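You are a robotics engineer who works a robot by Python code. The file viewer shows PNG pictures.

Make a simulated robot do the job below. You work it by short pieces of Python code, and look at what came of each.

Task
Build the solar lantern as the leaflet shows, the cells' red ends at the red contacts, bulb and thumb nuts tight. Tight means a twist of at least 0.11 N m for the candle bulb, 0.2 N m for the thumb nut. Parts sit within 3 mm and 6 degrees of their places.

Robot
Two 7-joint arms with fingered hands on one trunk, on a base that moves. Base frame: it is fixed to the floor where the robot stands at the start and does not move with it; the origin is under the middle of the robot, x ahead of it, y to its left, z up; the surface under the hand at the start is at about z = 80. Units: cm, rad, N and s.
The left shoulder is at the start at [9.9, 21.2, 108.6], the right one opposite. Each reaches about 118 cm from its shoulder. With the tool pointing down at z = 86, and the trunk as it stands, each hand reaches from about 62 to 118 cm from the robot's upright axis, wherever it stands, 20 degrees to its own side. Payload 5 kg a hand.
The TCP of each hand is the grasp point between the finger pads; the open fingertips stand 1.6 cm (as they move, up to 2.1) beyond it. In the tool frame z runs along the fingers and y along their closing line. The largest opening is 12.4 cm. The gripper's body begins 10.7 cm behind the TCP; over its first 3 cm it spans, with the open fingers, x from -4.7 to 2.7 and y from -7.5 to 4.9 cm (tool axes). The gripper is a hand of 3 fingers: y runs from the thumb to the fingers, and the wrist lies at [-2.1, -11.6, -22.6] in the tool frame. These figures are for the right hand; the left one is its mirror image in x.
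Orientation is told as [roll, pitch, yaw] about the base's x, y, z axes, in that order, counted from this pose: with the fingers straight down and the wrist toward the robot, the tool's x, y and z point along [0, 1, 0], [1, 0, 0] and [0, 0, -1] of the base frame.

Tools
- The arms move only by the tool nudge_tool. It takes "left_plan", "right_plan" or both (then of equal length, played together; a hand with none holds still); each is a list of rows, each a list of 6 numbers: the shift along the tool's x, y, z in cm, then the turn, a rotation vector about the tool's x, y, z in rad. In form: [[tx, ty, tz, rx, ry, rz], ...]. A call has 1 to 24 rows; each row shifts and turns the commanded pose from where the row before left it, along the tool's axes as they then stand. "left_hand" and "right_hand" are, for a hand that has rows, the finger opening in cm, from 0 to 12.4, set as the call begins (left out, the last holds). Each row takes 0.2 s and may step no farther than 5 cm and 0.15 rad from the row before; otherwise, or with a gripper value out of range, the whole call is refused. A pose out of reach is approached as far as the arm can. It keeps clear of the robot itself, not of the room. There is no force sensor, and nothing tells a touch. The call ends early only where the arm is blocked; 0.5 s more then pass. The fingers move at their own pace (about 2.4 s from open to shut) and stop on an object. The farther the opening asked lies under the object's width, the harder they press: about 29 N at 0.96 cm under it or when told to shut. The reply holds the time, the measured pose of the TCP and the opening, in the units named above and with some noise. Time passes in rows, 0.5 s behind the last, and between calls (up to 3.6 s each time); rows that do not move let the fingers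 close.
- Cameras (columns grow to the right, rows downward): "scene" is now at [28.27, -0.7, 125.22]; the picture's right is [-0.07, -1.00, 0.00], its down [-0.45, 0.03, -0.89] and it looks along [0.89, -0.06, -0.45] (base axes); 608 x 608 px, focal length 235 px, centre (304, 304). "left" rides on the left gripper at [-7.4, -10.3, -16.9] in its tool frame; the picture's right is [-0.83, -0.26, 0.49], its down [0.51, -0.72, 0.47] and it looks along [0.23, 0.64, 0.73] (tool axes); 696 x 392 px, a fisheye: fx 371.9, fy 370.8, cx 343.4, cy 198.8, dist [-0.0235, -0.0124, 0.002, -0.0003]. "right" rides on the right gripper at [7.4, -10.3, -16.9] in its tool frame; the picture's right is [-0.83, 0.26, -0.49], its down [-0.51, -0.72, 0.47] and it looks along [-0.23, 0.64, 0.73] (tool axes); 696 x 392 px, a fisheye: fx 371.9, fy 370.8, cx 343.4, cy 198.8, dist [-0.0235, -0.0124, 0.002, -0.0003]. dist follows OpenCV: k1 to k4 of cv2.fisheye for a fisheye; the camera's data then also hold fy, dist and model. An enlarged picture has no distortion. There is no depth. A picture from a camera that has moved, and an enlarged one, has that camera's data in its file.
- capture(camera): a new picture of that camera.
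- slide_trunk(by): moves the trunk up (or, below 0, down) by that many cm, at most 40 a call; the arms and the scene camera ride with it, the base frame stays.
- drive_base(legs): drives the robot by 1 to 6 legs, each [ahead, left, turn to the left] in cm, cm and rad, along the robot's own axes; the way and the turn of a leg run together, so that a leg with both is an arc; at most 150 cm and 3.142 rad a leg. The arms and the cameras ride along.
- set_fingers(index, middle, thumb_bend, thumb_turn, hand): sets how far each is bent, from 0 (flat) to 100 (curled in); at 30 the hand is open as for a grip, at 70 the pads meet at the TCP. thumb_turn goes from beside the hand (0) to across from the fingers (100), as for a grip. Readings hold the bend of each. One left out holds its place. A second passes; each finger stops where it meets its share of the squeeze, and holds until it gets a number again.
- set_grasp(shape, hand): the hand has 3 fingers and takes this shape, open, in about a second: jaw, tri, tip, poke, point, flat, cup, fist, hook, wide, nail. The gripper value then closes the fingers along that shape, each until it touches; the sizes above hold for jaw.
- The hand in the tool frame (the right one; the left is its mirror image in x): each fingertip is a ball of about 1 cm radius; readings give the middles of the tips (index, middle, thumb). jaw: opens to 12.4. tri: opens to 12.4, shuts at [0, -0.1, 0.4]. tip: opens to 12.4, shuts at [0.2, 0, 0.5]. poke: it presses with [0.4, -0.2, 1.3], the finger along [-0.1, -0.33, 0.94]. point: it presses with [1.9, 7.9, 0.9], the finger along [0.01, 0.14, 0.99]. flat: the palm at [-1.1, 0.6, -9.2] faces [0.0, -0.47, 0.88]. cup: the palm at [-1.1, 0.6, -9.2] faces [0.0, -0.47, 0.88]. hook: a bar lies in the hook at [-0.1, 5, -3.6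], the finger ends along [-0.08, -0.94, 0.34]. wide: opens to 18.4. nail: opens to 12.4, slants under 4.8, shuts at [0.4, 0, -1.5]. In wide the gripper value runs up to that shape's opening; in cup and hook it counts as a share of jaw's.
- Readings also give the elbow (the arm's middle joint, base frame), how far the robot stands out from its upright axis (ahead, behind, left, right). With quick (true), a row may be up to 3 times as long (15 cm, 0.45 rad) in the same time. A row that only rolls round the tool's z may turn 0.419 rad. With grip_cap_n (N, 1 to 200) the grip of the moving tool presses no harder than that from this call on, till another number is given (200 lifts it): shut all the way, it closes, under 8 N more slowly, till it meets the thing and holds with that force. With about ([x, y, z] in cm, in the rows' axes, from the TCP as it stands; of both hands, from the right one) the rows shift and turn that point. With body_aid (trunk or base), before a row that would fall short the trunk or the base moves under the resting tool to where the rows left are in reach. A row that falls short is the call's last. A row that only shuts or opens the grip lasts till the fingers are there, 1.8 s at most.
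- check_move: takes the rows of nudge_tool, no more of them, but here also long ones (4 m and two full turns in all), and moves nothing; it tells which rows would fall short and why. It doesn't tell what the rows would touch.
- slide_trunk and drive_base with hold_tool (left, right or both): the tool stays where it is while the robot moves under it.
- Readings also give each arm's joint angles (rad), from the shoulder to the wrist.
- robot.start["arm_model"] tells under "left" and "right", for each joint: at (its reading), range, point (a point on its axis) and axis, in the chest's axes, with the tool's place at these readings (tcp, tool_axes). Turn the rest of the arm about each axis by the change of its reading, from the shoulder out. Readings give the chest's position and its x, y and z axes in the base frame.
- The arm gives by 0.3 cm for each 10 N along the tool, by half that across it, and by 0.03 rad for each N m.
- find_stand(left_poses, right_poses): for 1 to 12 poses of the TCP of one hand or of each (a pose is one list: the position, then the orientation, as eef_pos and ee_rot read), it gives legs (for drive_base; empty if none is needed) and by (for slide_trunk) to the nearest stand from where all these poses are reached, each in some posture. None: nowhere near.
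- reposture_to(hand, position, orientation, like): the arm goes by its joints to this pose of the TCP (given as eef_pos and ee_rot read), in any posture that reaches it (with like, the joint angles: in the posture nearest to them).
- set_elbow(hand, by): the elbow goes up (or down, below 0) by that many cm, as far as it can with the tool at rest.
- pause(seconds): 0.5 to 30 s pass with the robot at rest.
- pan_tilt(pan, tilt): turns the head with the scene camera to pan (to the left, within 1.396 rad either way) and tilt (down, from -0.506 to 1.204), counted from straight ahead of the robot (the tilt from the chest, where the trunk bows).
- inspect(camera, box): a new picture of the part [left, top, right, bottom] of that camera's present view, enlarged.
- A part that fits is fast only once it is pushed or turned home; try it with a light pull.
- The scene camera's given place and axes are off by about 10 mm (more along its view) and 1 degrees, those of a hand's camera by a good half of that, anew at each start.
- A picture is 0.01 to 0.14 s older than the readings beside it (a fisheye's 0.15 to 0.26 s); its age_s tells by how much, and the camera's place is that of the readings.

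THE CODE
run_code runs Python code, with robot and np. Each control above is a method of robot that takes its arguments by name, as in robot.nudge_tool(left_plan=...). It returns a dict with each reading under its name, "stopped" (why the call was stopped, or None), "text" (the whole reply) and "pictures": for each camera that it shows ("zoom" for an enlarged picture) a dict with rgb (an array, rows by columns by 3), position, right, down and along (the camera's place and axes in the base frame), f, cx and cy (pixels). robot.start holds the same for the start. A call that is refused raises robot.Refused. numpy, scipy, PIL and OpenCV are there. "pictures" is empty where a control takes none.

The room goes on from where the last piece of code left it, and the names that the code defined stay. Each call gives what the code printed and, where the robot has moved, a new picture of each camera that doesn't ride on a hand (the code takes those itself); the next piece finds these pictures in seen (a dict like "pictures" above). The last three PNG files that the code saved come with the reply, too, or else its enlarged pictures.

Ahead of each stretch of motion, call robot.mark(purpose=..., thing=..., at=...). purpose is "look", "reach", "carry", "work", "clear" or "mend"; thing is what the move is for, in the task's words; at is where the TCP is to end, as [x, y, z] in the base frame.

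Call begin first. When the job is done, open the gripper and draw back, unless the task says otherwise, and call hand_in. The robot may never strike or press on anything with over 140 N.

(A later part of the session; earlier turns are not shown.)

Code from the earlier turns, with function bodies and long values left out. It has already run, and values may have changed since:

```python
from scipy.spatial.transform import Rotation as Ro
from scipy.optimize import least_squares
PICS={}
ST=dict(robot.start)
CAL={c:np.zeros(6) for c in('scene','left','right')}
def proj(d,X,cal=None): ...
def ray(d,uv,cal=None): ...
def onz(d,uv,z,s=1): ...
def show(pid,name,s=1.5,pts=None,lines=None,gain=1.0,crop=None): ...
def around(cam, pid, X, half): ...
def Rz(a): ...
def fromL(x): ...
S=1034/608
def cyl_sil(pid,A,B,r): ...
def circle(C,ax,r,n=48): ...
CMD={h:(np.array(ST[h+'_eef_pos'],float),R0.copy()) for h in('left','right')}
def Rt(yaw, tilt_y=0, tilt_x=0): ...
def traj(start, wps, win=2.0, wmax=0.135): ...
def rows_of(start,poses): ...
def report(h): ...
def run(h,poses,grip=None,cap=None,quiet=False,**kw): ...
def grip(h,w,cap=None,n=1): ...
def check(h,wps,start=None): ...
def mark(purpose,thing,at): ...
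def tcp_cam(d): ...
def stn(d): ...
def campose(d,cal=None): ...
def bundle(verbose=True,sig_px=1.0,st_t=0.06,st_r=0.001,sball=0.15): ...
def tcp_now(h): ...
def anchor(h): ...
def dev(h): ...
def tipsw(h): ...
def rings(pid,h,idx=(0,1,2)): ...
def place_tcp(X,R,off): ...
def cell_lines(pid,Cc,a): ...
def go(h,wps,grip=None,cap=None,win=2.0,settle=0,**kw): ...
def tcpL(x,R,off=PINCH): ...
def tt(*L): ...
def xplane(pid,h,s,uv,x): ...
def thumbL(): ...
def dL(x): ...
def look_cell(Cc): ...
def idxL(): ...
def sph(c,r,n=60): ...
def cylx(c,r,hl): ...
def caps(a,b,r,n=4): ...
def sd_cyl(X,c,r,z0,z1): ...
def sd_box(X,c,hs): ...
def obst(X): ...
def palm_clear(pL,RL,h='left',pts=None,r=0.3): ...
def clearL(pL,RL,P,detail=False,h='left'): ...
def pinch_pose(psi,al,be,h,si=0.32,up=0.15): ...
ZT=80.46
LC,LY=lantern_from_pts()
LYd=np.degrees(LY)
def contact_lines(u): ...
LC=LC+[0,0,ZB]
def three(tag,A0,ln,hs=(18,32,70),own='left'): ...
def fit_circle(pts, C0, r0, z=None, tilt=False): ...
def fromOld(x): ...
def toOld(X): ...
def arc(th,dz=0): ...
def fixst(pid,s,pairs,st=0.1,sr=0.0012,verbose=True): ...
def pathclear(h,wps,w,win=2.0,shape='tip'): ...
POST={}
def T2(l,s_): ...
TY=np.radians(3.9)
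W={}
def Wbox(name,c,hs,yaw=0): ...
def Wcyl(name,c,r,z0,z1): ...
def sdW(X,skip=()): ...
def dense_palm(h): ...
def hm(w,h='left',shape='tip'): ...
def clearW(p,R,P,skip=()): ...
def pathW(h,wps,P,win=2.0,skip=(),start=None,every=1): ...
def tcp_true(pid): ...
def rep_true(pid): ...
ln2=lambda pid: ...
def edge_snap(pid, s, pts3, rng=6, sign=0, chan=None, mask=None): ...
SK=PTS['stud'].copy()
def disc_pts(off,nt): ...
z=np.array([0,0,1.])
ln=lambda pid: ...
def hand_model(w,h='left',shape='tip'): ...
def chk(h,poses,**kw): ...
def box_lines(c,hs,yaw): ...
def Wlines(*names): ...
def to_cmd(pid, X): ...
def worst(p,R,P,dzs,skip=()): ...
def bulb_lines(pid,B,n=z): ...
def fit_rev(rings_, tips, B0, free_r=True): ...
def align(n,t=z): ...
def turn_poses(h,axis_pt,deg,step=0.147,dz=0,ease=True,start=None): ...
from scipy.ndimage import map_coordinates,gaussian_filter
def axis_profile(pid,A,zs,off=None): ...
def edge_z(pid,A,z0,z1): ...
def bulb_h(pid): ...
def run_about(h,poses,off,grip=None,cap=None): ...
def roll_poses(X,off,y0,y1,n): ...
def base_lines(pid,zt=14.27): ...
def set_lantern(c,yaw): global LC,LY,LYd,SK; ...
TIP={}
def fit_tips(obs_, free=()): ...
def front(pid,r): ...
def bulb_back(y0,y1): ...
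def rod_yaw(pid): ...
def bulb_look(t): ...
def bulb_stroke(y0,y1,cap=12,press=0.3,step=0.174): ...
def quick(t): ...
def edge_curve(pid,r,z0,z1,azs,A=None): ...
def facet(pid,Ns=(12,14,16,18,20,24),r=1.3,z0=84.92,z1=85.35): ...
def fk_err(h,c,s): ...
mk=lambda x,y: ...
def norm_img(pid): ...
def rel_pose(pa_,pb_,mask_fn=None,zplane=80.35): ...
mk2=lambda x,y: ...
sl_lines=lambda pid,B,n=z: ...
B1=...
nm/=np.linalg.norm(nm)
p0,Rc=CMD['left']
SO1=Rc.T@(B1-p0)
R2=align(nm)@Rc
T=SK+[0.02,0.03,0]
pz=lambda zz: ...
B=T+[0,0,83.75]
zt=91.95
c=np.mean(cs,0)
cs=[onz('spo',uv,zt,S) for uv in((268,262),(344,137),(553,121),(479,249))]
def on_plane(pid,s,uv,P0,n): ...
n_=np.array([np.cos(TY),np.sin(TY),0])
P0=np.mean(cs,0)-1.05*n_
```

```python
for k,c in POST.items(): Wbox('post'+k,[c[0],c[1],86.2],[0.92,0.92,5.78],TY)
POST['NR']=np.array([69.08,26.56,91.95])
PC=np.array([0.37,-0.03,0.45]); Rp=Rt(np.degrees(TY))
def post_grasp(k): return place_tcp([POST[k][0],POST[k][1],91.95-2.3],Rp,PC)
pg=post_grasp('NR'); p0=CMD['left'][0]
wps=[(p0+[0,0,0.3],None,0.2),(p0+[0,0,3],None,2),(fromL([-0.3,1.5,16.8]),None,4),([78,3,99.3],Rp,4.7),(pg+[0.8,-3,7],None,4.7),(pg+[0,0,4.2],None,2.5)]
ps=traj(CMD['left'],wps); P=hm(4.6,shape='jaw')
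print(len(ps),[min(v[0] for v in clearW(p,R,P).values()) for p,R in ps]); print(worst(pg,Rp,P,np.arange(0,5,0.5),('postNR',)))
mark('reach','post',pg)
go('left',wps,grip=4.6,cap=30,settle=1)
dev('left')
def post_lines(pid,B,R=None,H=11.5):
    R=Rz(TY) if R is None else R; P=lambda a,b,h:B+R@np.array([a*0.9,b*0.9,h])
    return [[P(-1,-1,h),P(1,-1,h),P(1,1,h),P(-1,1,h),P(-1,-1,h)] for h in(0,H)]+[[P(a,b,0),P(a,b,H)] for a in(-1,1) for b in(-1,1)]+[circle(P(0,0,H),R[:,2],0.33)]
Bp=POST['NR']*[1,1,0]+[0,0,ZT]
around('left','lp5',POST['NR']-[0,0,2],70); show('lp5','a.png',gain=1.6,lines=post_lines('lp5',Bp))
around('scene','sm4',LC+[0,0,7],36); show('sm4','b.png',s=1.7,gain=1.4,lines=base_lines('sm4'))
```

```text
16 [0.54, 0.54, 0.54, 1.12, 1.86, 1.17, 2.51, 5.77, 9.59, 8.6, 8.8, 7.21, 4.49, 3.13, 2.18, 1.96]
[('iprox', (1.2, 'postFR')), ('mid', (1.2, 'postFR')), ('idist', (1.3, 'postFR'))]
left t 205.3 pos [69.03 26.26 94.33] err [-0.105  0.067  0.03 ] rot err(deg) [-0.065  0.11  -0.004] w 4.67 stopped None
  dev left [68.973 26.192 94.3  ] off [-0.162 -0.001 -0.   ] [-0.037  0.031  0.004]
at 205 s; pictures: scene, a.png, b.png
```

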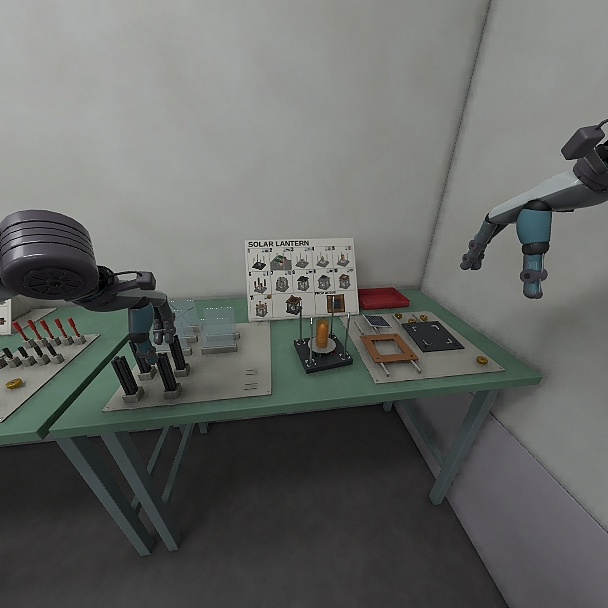

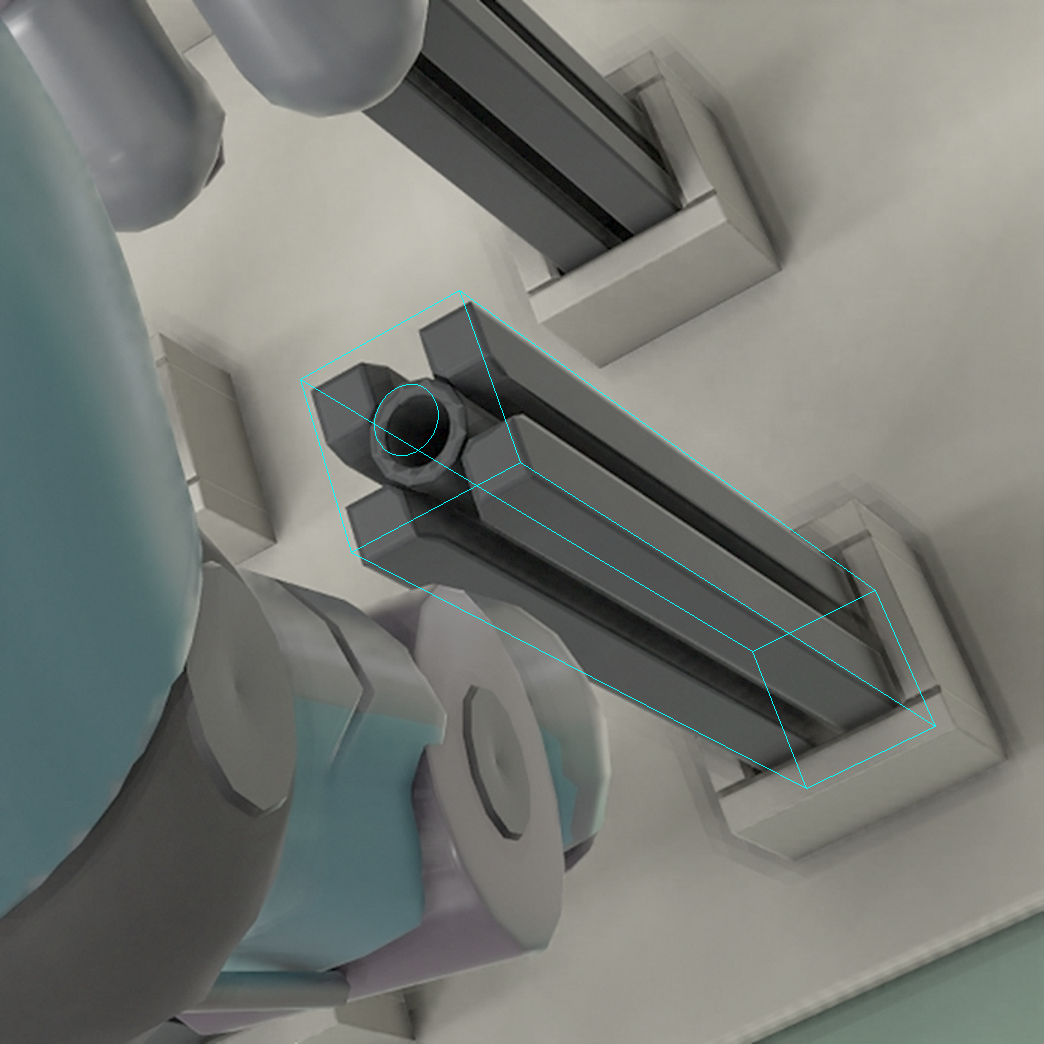

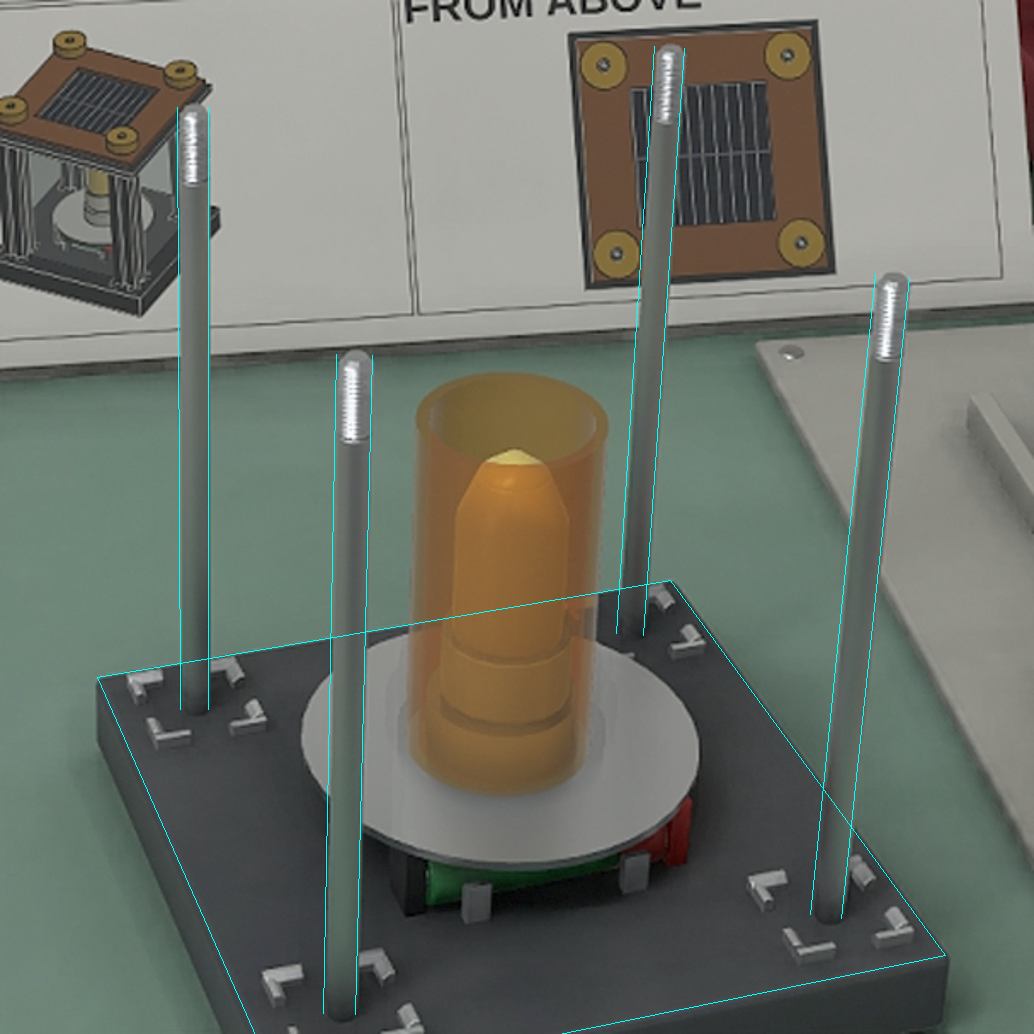

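```python
Xc=to_cmd('lp5',onz('lp5',(417,431),91.95,1.5)); print(Xc,POST['NR'])
pg=place_tcp([Xc[0],Xc[1],91.95-2.3],Rp,PC)
mark('reach','post',pg)
go('left',[(pg+[0,0,2],None,1.5),(pg,None,1.3)],win=1.5)
grip('left',0,cap=15)
around('left','lp6',POST['NR']-[0,0,4],90); show('lp6','a.png',gain=1.6,lines=post_lines('lp6',Bp))
around('scene','sp6',POST['NR']-[0,0,4],28); show('sp6','b.png',s=1.7,gain=1.6,lines=post_lines('sp6',Bp))
dev('left')
```

```text
[69.109 26.494 91.951] [69.08 26.56 91.95]
left t 206.6 pos [69.11 26.13 90.09] err [-0.054  0.003 -0.01 ] rot err(deg) [-0.065  0.11  -0.004] w 4.67 stopped None
left t 208.3 pos [69.12 26.13 90.11] err [-0.044  0.003  0.01 ] rot err(deg) [-0.065  0.11  -0.004] w 1.16 stopped None
  tips [[-0.92, 1.56, 0.61], [1.44, 1.6, 0.53], [0.05, -1.82, 0.45]] bend [66.0, 66.0, 66.0, 100.0]
  dev left [69.1   26.292 90.123] off [-0.064  0.165  0.023] [-0.047  0.061 -0.038]
at 208 s; pictures: scene, a.png, b.png
```

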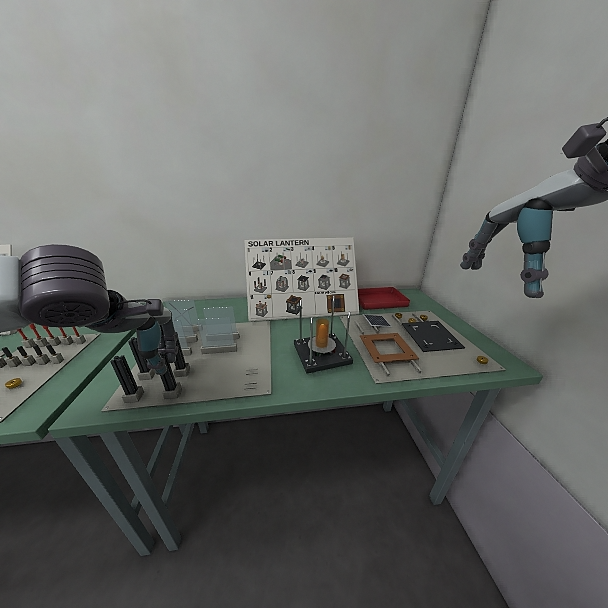

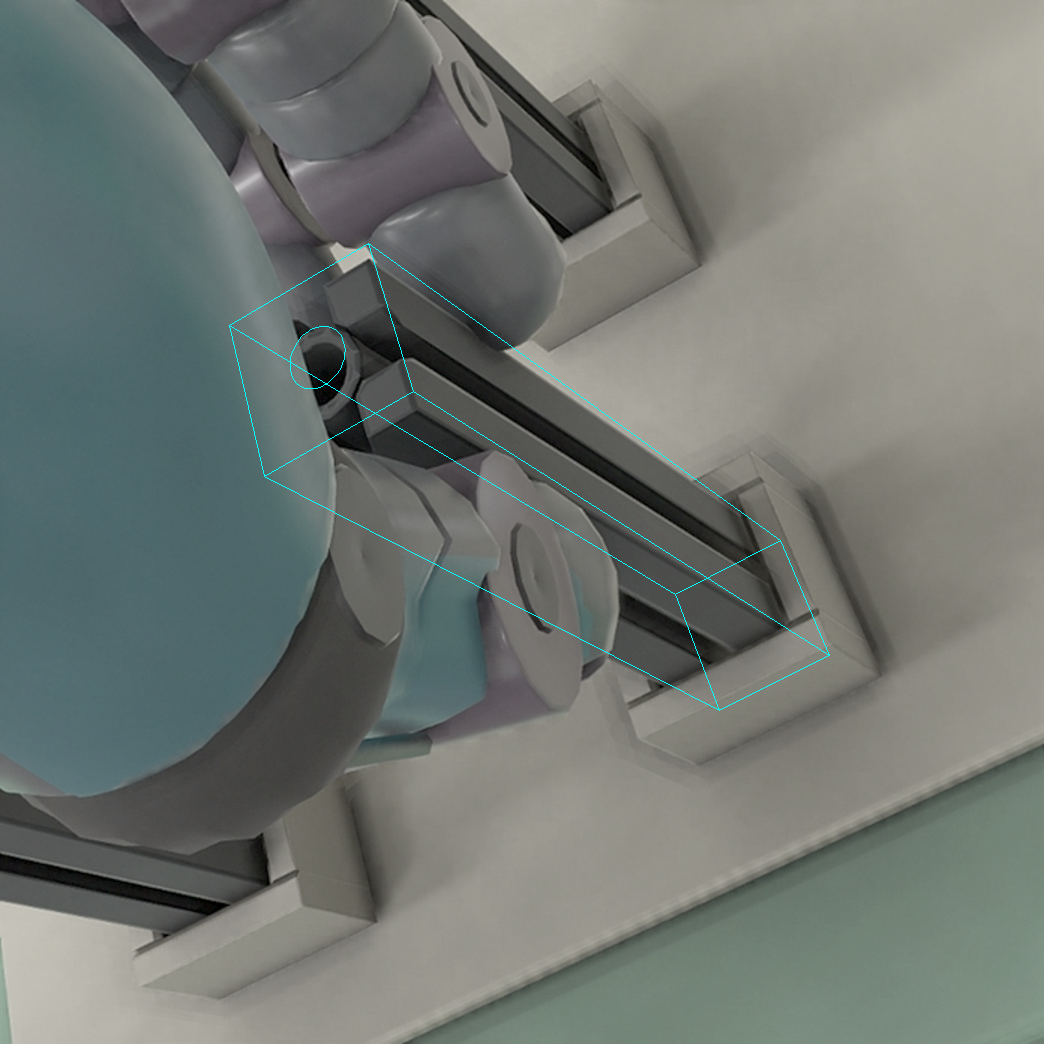

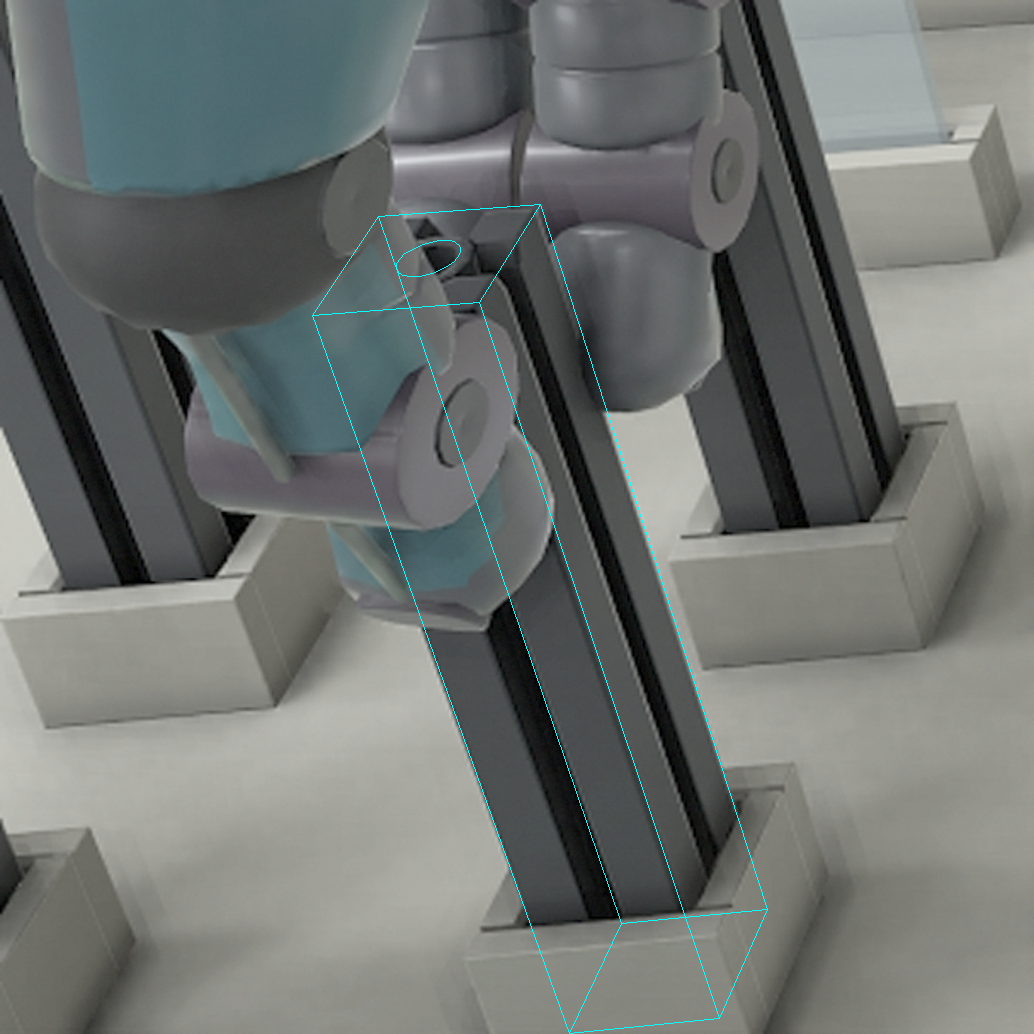

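```python
PO=np.array([0.40,-0.05,9.64]); W.pop('postNR',None)
def post_pts(off): return np.array([off+[a,b,-k] for a in(-0.9,0,0.9) for b in(-0.9,0,0.9) for k in np.arange(0,11.6,0.5)])
def carry_post(k,off,Rq):
    p0=CMD['left'][0]; pa=place_tcp(TIP[k]+[0,0,0.55],Rq,off); d=(pa-p0)*[1,1,0]; L=np.linalg.norm(d); d/=L
    wps=[(p0+[0,0,2.5],None,1.3),(p0+[0,0,12.5],None,4.0),(p0*[1,1,0]+d*9+[0,0,pa[2]+1.6],None,4.7),(pa-d*2+[0,0,1.6],Rq,4.5),(pa+[0,0,1.0],None,2),(pa,None,0.9)]
    P=hm(1.2,shape='jaw'); P['post']=post_pts(off); ps=traj(CMD['left'],wps)
    print(len(ps),[min(v[0] for v in clearW(p,R,P,('phold',)).values()) for p,R in ps]); return wps,pa
Rq=Rt(LYd); wps,pa=carry_post('FR',PO,Rq); check('left',wps)
```

```text
19 [2.39, 2.72, 3.47, 5.08, 5.16, 4.88, 6.33, 9.41, 11.18, 10.57, 11.63, 7.54, 3.74, 2.26, 4.17, 2.05, 1.32, 0.73, 0.51]
19 every row is in reach
left fingertips at the last pose, as now bent (base frame): [[89.7, -15.2, 105.8], [89.2, -12.8, 105.9], [86.3, -15.0, 106.0]]
at 208 s; pictures: scene
```

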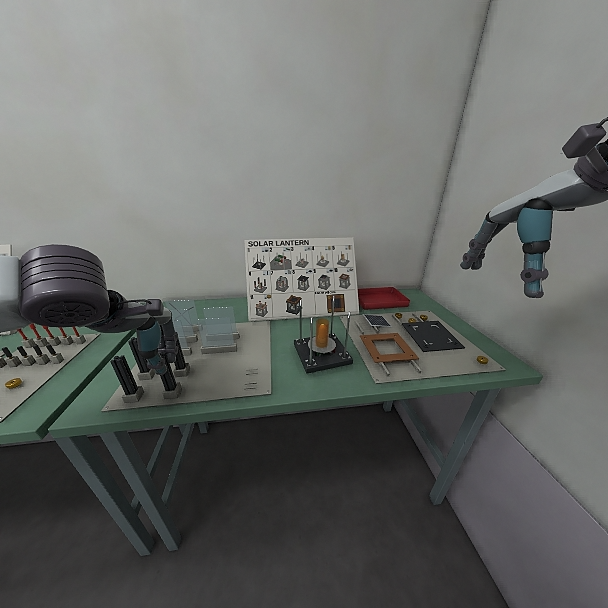

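```python
mark('carry','post',pa-[0,0,14.8])
go('left',wps,settle=2)
dev('left')
def obj_pose(h,off):
    p,R=CMD[h]; return p+R@off, R@np.array([[0,1,0],[1,0,0],[0,0,-1.]])
def rod_lines(pid,k): return cyl_sil(pid,TIP[k]-[0,0,4],TIP[k]-[0,0,0.1],0.3)+[circle(TIP[k],z,0.19)]
B,RB=obj_pose('left',PO)
three('p7',B+[0,0,2.6],lambda pid:post_lines(pid,B,RB)+rod_lines(pid,'FR'),hs=(22,44,90))
```

```text
left t 212.7 pos [ 88.01 -14.56 106.5 ] err [-0.095  0.117  0.05 ] rot err(deg) [ 0.132 -0.323 -0.297] w 1.06 stopped None
  dev left [ 87.954 -14.499 106.578] off [-0.151  0.179  0.128] [ 0.222 -0.35  -0.15 ]
at 213 s; pictures: scene, a.png, b.png, c.png
```

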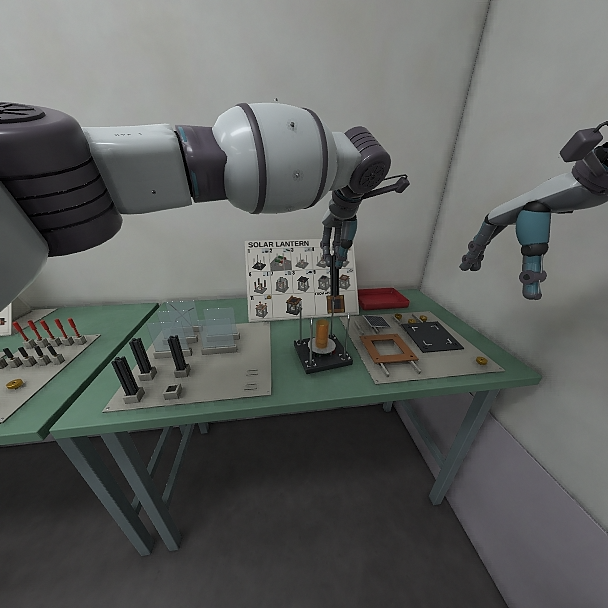

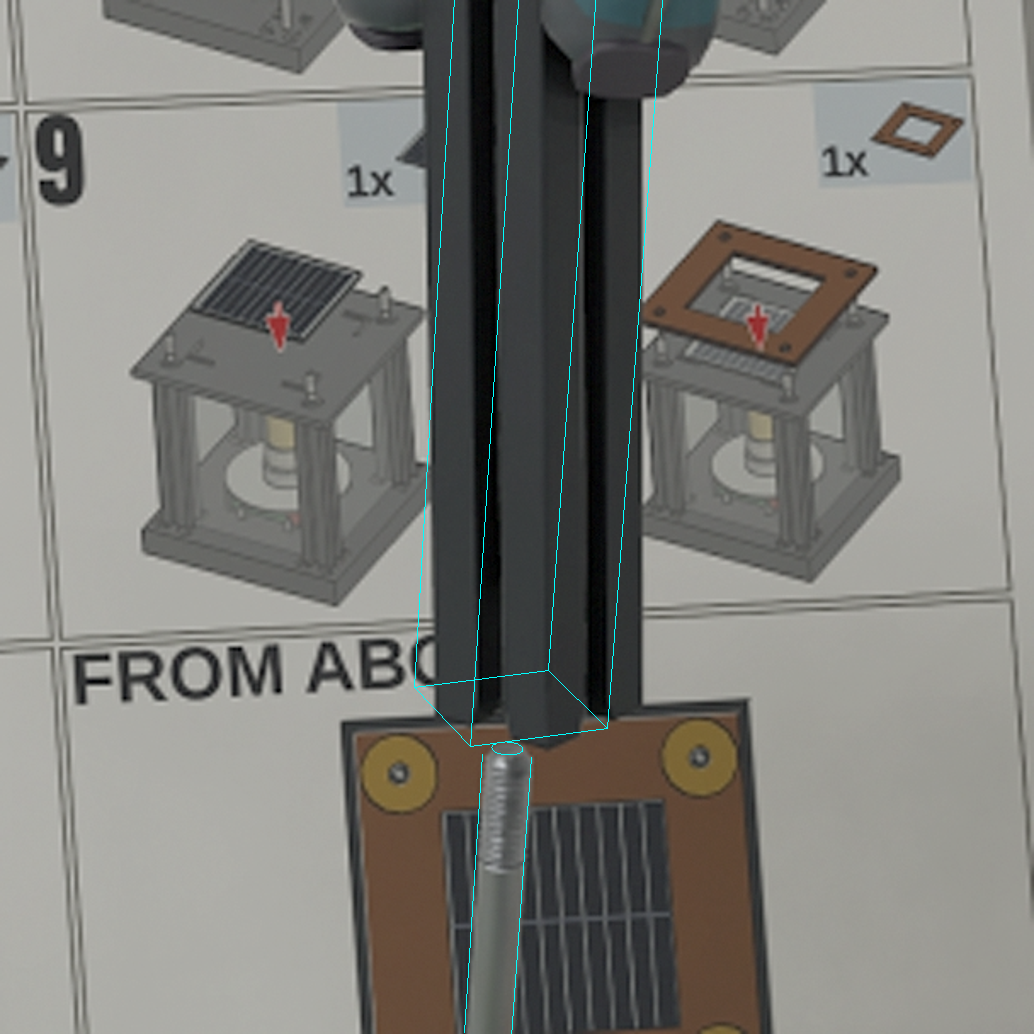

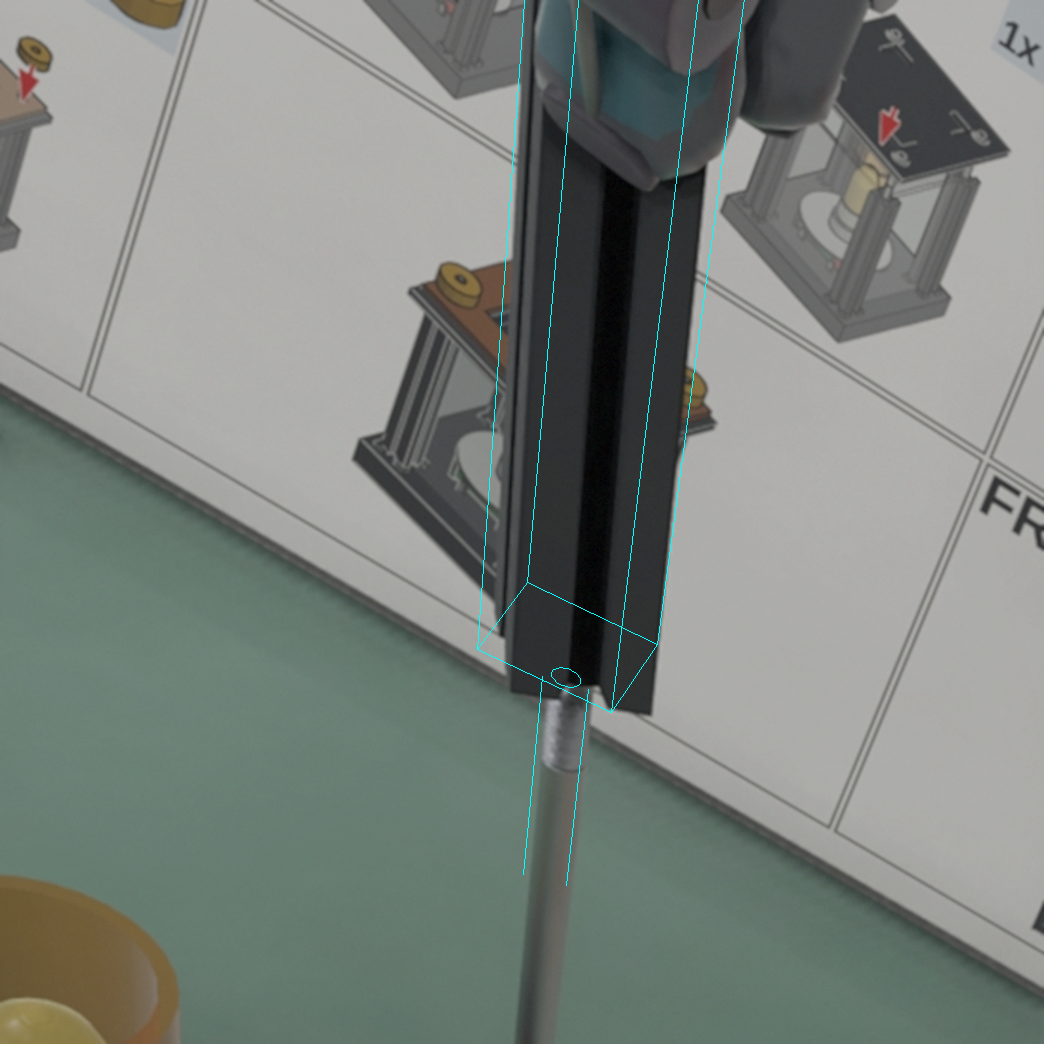

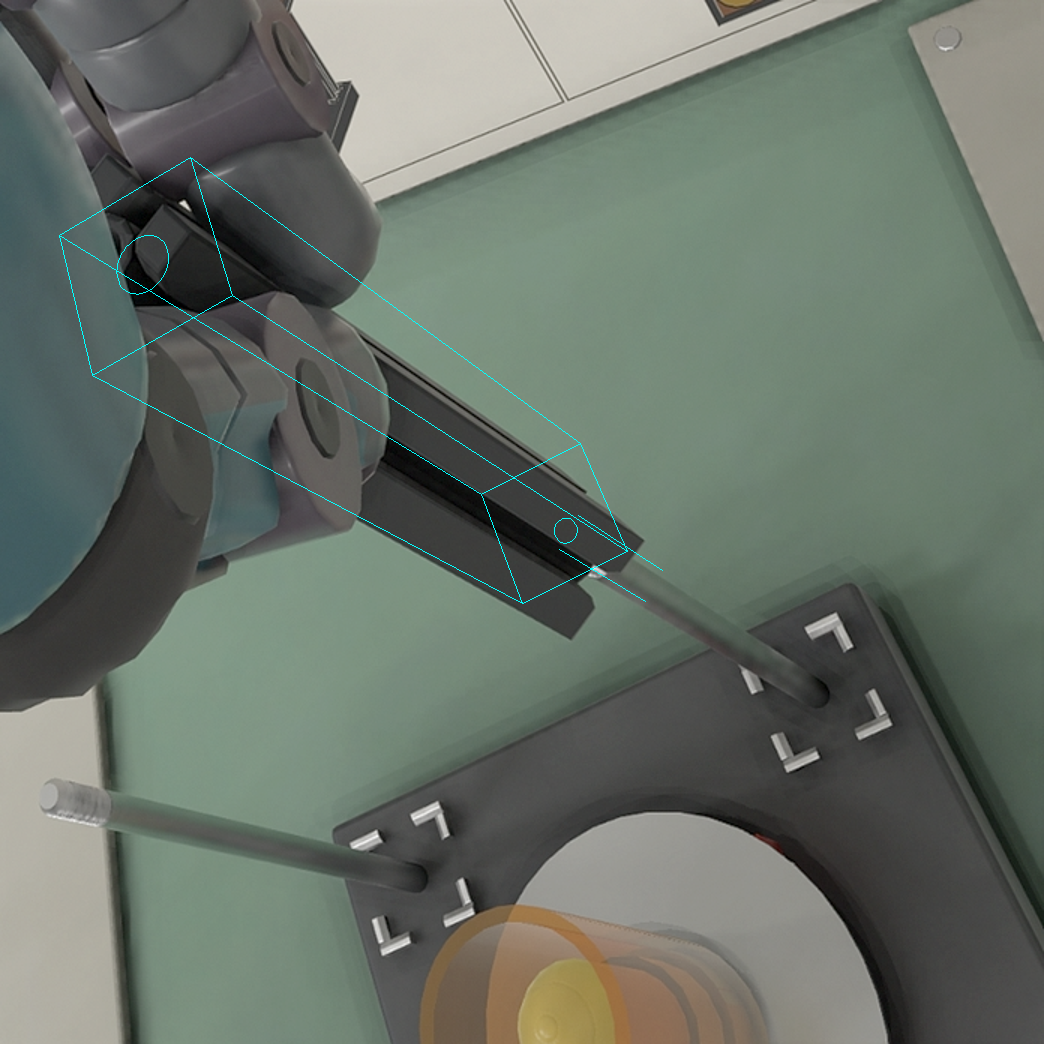

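```python
def grad_img(pid,sig=0.9):
    d=PICS[pid]
    if '_g' not in d: d['_g']=np.stack([gaussian_filter(np.log(d['rgb'][...,c].astype(float)+10),sig) for c in range(3)],-1)
    return d['_g']
def search(pid,Xs,dirs,rng,pol=None):
    # Xs: points on model edges, dirs: edge directions; pol: per point a world vector toward the darker side (or None)
    im=grad_img(pid); q=proj(pid,Xs); t=proj(pid,Xs+0.01*dirs)-q; t/=np.linalg.norm(t,axis=1)[:,None]; n=np.c_[t[:,1],-t[:,0]]
    if pol is not None: sg=np.sign(np.sum((proj(pid,Xs+0.01*pol)-q)*n,1))
    ks=np.arange(-rng,rng+0.01,0.25); Pn=q[:,None]+ks[None,:,None]*n[:,None]
    pr=sum(np.stack([map_coordinates(im[...,c],[(Pn+o*t[:,None])[...,1]-0.5,(Pn+o*t[:,None])[...,0]-0.5],order=1,mode='nearest') for c in range(3)],-1) for o in(-2,-1,0,1,2))/5
    g=np.gradient(pr,axis=1)*4; sc=np.linalg.norm(g,axis=2) if pol is None else np.clip(-g.sum(2)*sg[:,None],0,None)/1.7
    sc=sc*np.exp(-0.5*(ks/(1.2*rng))**2); j=sc.argmax(1); ok=(j>0)&(j<len(ks)-1)&(q.min(1)>3)&(q[:,0]<im.shape[1]-3)&(q[:,1]<im.shape[0]-3)
    return Pn[np.arange(len(q)),j],n,sc.max(1)*ok
def fit_edges(specs,B0,R0_,rngs=(16,10,6,3,2),prior=None,verbose=True):
    # specs: list of (pid, fn(pid,B,R)-> list of (P0,P1,dark or None,n) in object axes)
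    B,R=np.array(B0,float),R0_.copy()
    for rng in rngs:
        data=[]
        for pid,fn in specs:
            for P0,P1,dk,n_ in fn(pid,B,R):
                P0=np.array(P0,float);P1=np.array(P1,float); L=P0+np.linspace(0,1,n_)[:,None]*(P1-P0); dr=np.tile((P1-P0)/np.linalg.norm(P1-P0),(n_,1))
                u,nn,w=search(pid,B+L@R.T,dr@R.T,rng,None if dk is None else np.tile(R@np.array(dk,float),(n_,1)))
                m=w>0.012; data.append((pid,L[m],u[m],nn[m],np.clip(w[m]/0.05,0,1)))
        def f(x):
            R2=Ro.from_rotvec(x[3:]).as_matrix()@R; out=[w*np.sum((proj(pid,B+x[:3]+L@R2.T)-u)*nn,1) for pid,L,u,nn,w in data if len(L)]
            return np.concatenate(out+[x[:3]*0.3,x[3:]*1.0])
        q=least_squares(f,np.zeros(6),loss='cauchy',f_scale=max(0.5,rng/5)); B=B+q.x[:3]; R=Ro.from_rotvec(q.x[3:]).as_matrix()@R
    if verbose: print('fit B',B,'tilt',np.round(np.degrees(R[:2,2]),2),'yaw',round(np.degrees(np.arctan2(R[1,0],R[0,0])),2),'n',len(q.fun)-6,'med',np.median(np.abs(q.fun)).round(2))
    return B,R
def post_edges(h0,h1,bottom=True,groove=True):
    def fn(pid,B,R):
        o=R.T@(campose(PICS[pid])[0]-B); out=[]; vis={(ax,sg):sg*o[ax]>0.9 for ax in(0,1) for sg in(-1,1)}
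        for a in(-1,1):
            for b in(-1,1):
                if vis[(0,a)]!=vis[(1,b)]: out.append(([a*.9,b*.9,h0],[a*.9,b*.9,h1],[-a,0,0] if vis[(1,b)] else [0,-b,0],14))
        for (ax,sg),v in vis.items():
            if not v or sg*o[ax]<0.45*np.hypot(o[0],o[1]): continue
            P=lambda t,h:[sg*.9,t,h] if ax==0 else [t,sg*.9,h]; T=np.array(P(1,0))-P(0,0)
            if groove:
                t=np.sign(o[1-ax]); out.append((P(t*0.19,max(h0,0.5)),P(t*0.19,h1),-t*T,8))
            if bottom: out+=[(P(s*0.42,0),P(s*0.8,0),[0,0,1],3) for s in(-1,1)]
        return out
    return fn
def rod_reg(pid,k,h0=-3.5,h1=-1.6):
    # shift this picture's camera sideways so that the rod's outline matches the model
    d=PICS[pid]; o,_=campose(d); A=TIP[k]; v=(A-o)*[1,1,0]; v/=np.linalg.norm(v); n=np.array([-v[1],v[0],0]); ts=np.arange(-0.8,0.8,0.004); im=grad_img(pid); G_=0
    for dz in np.linspace(h0,h1,14):
        q=proj(pid,A+[0,0,dz]+ts[:,None]*n); pr=np.stack([map_coordinates(im[...,c],[q[:,1]-0.5,q[:,0]-0.5],order=1,mode='nearest') for c in range(3)],-1)
        G_=G_+np.sqrt(np.linalg.norm(np.gradient(gaussian_filter(pr,(2,0)),axis=0),axis=1))
    best=max(((G_[:-w]*G_[w:]).max(),ts[(G_[:-w]*G_[w:]).argmax()]+w*0.002,w*0.004) for w in range(140,156,2))
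    c=CAL.get(stn(d),np.zeros(6)).copy(); c[:3]-=best[1]*n; CAL[stn(d)]=c; print('  rod',pid,round(best[1],3),'dia',round(best[2],3))
for pid in('sp7','rp7'): rod_reg(pid,'FR')
rod_reg('lp7','FR',-7,-3.5)
R0p=Ro.from_rotvec([-np.radians(4.5),0,0]).as_matrix()@Rz(np.radians(36)); B0=B+[-0.3,-0.28,0]
Bf,Rf=fit_edges([('sp7',post_edges(0.3,6.5)),('rp7',post_edges(0.3,6.0)),('lp7',post_edges(0.3,4.0))],B0,R0p); print(Bf-TIP['FR'])
def show3(tag,ln,own='l'):
    for pid,nm,s in(('s'+tag,'a.png',1.7),(('r' if own=='l' else 'l')+tag,'b.png',1.5),(own+tag,'c.png',1.5)): show(pid,nm,s=s,gain=1.4,lines=ln(pid))
show3('p7',lambda pid:post_lines(pid,Bf,Rf)+rod_lines(pid,'FR')); print(ST['left_fingertips'])
```

```text
rod sp7 -0.024 dia 0.592
  rod rp7 -0.072 dia 0.568
  rod lp7 0.096 dia 0.576
fit B [ 87.511 -14.51   96.966] tilt [3.61 3.46] yaw 41.28 n 134 med 0.21
[-0.456 -0.212  0.706]
[[-0.88, 0.81, 0.36], [1.61, 1.5, 0.37], [-0.12, -1.08, 0.2]]
at 213 s; pictures: a.png, b.png, c.png
```

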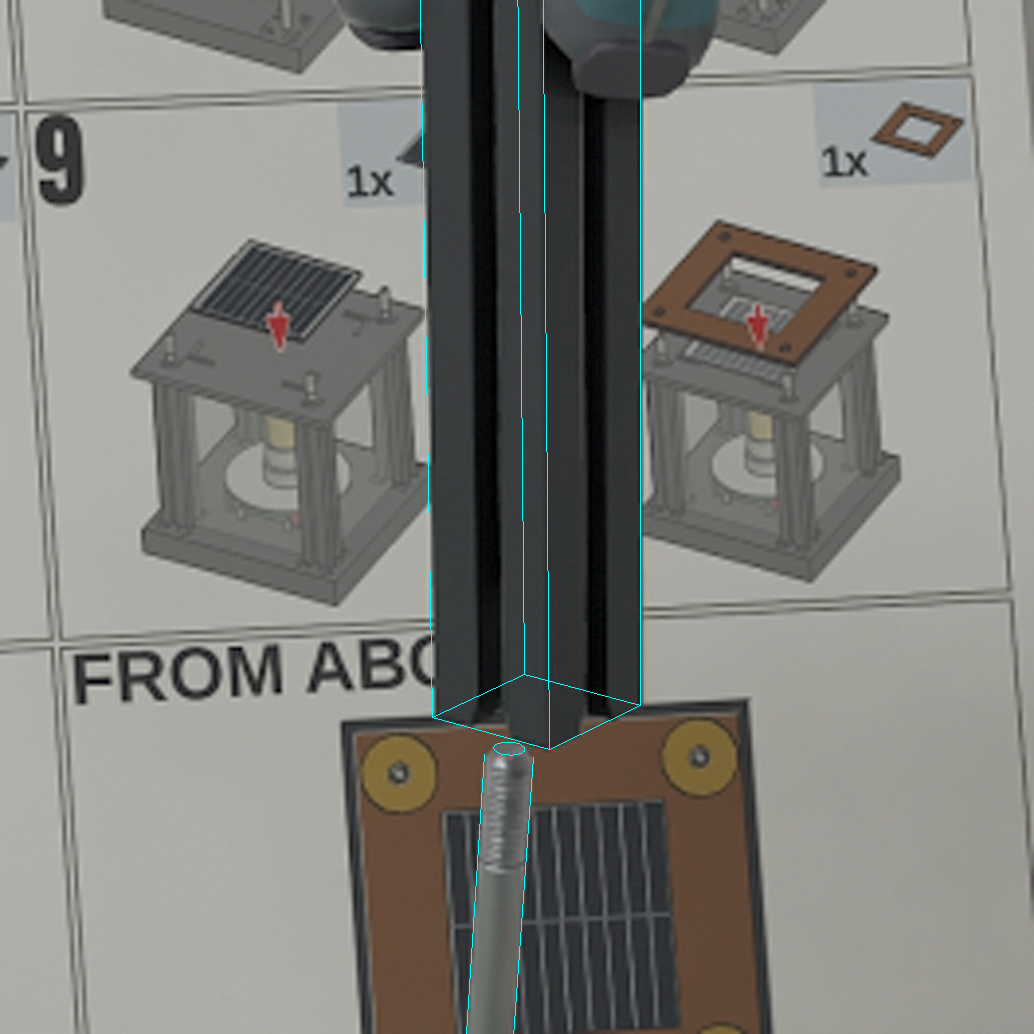

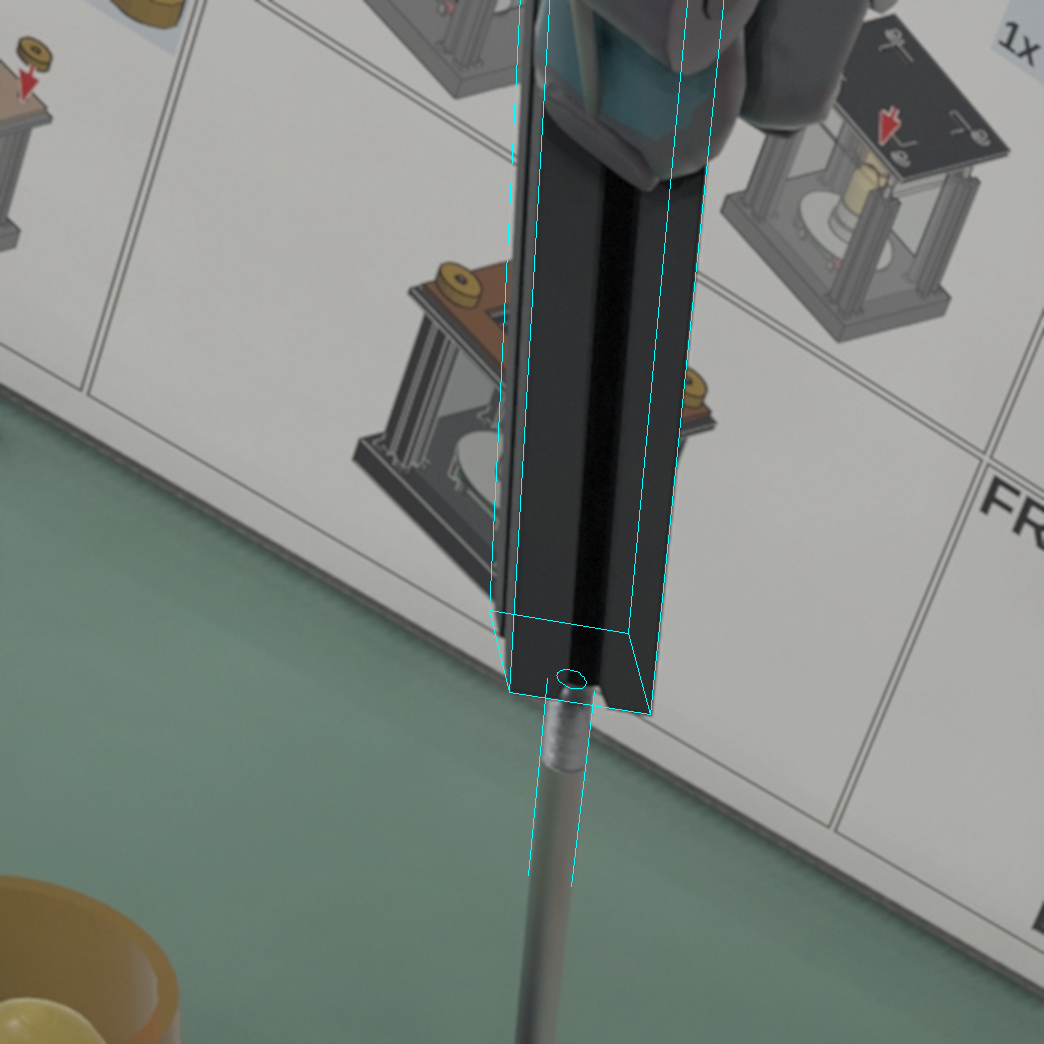

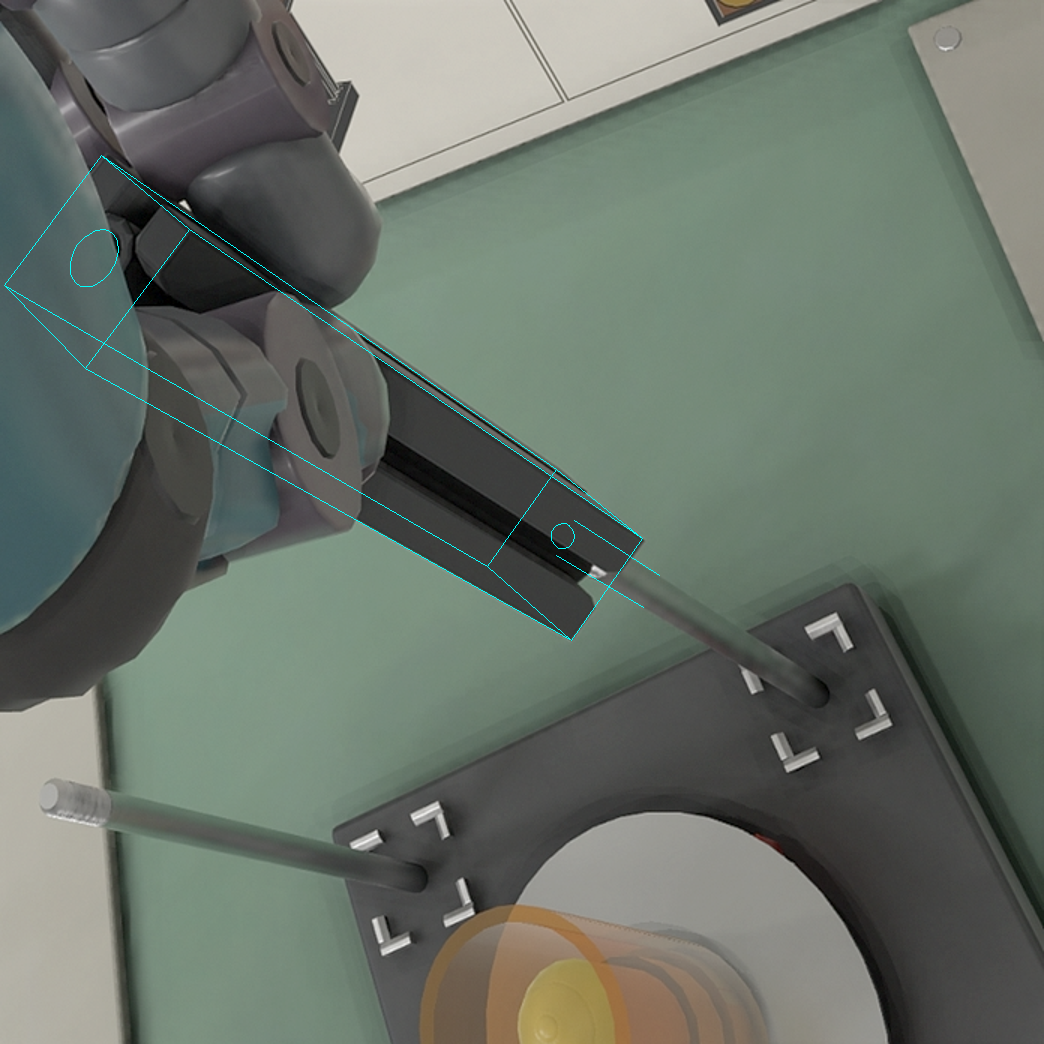

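```python
def held(h,B,R):
    p,Rc=CMD[h]; return Rc.T@(B-p),Rc.T@R
def hand_for(H,B,R):
    Rh=R@H[1].T; return B-Rh@H[0],Rh
def near_yaw(R,yaw):
    y=np.arctan2(R[1,0],R[0,0]); return Rz(yaw+np.pi/2*np.round((y-yaw)/(np.pi/2)))
H=held('left',Bf,Rf); RL_=Rz(LY)
p1,R1=hand_for(H,TIP['FR']+[0,0,0.35],RL_)
pe,Re=hand_for(H,TIP['FR']*[1,1,0]+[0,0,82],RL_); print(worst(pe,Re,hm(3.4,shape='jaw'),np.arange(0,15,1.),('rodFR',)))
# turn about the post's foot so that it stays over the rod
def foot_path(h,H,wps,win=1.0):
    ps=traj((CMD[h][0]+CMD[h][1]@H[0],CMD[h][1]@H[1]),wps,win); return [hand_for(H,B,R) for B,R in ps]
ps=foot_path('left',H,[(TIP['FR']+[0,0,0.6],RL_,0.3,0.12),(TIP['FR']+[0,0,0.35],None,0.3)])
mark('carry','post',pe); run('left',ps+[ps[-1]]*2)
def look_post(tag,k,H,hmax=(6.5,6.0,4.0),reg=True):
    B=CMD['left'][0]+CMD['left'][1]@H[0]; R=CMD['left'][1]@H[1]
    for cam,hf in(('scene',22),('right',44),('left',90)): around(cam,cam[0]+tag,B+[0,0,2.2],hf)
    if reg:
        for c in 'sr': rod_reg(c+tag,k)
        rod_reg('l'+tag,k,-7,-3.5)
    Bf,Rf=fit_edges([(c+tag,post_edges(0.3,hh)) for c,hh in zip('srl',hmax) if hh],B,R); print('  off',Bf-TIP[k],ST['left_fingertips'])
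    show3(tag,lambda pid:post_lines(pid,Bf,Rf)+rod_lines(pid,k)); return Bf,Rf
Bf,Rf=look_post('p8','FR',H)
```

```text
[('tdist', (1.07, 'sleeveL')), ('ttip', (1.79, 'sleeveL')), ('tbase', (3.86, 'rodNR'))]
left t 214.6 pos [ 87.62 -14.87 106.06] err [ 0.01   0.078 -0.025] rot err(deg) [ 0.004 -0.001 -0.232] w 1.1 stopped None
  rod sp8 -0.016 dia 0.608
  rod rp8 -0.048 dia 0.568
  rod lp8 0.032 dia 0.592
fit B [ 87.871 -14.335  96.509] tilt [-0.15 -0.25] yaw 11.29 n 118 med 0.24
  off [-0.095 -0.036  0.249] [[-0.88, 0.81, 0.36], [1.61, 1.5, 0.37], [-0.12, -1.08, 0.2]]
at 215 s; pictures: scene, a.png, b.png, c.png
```

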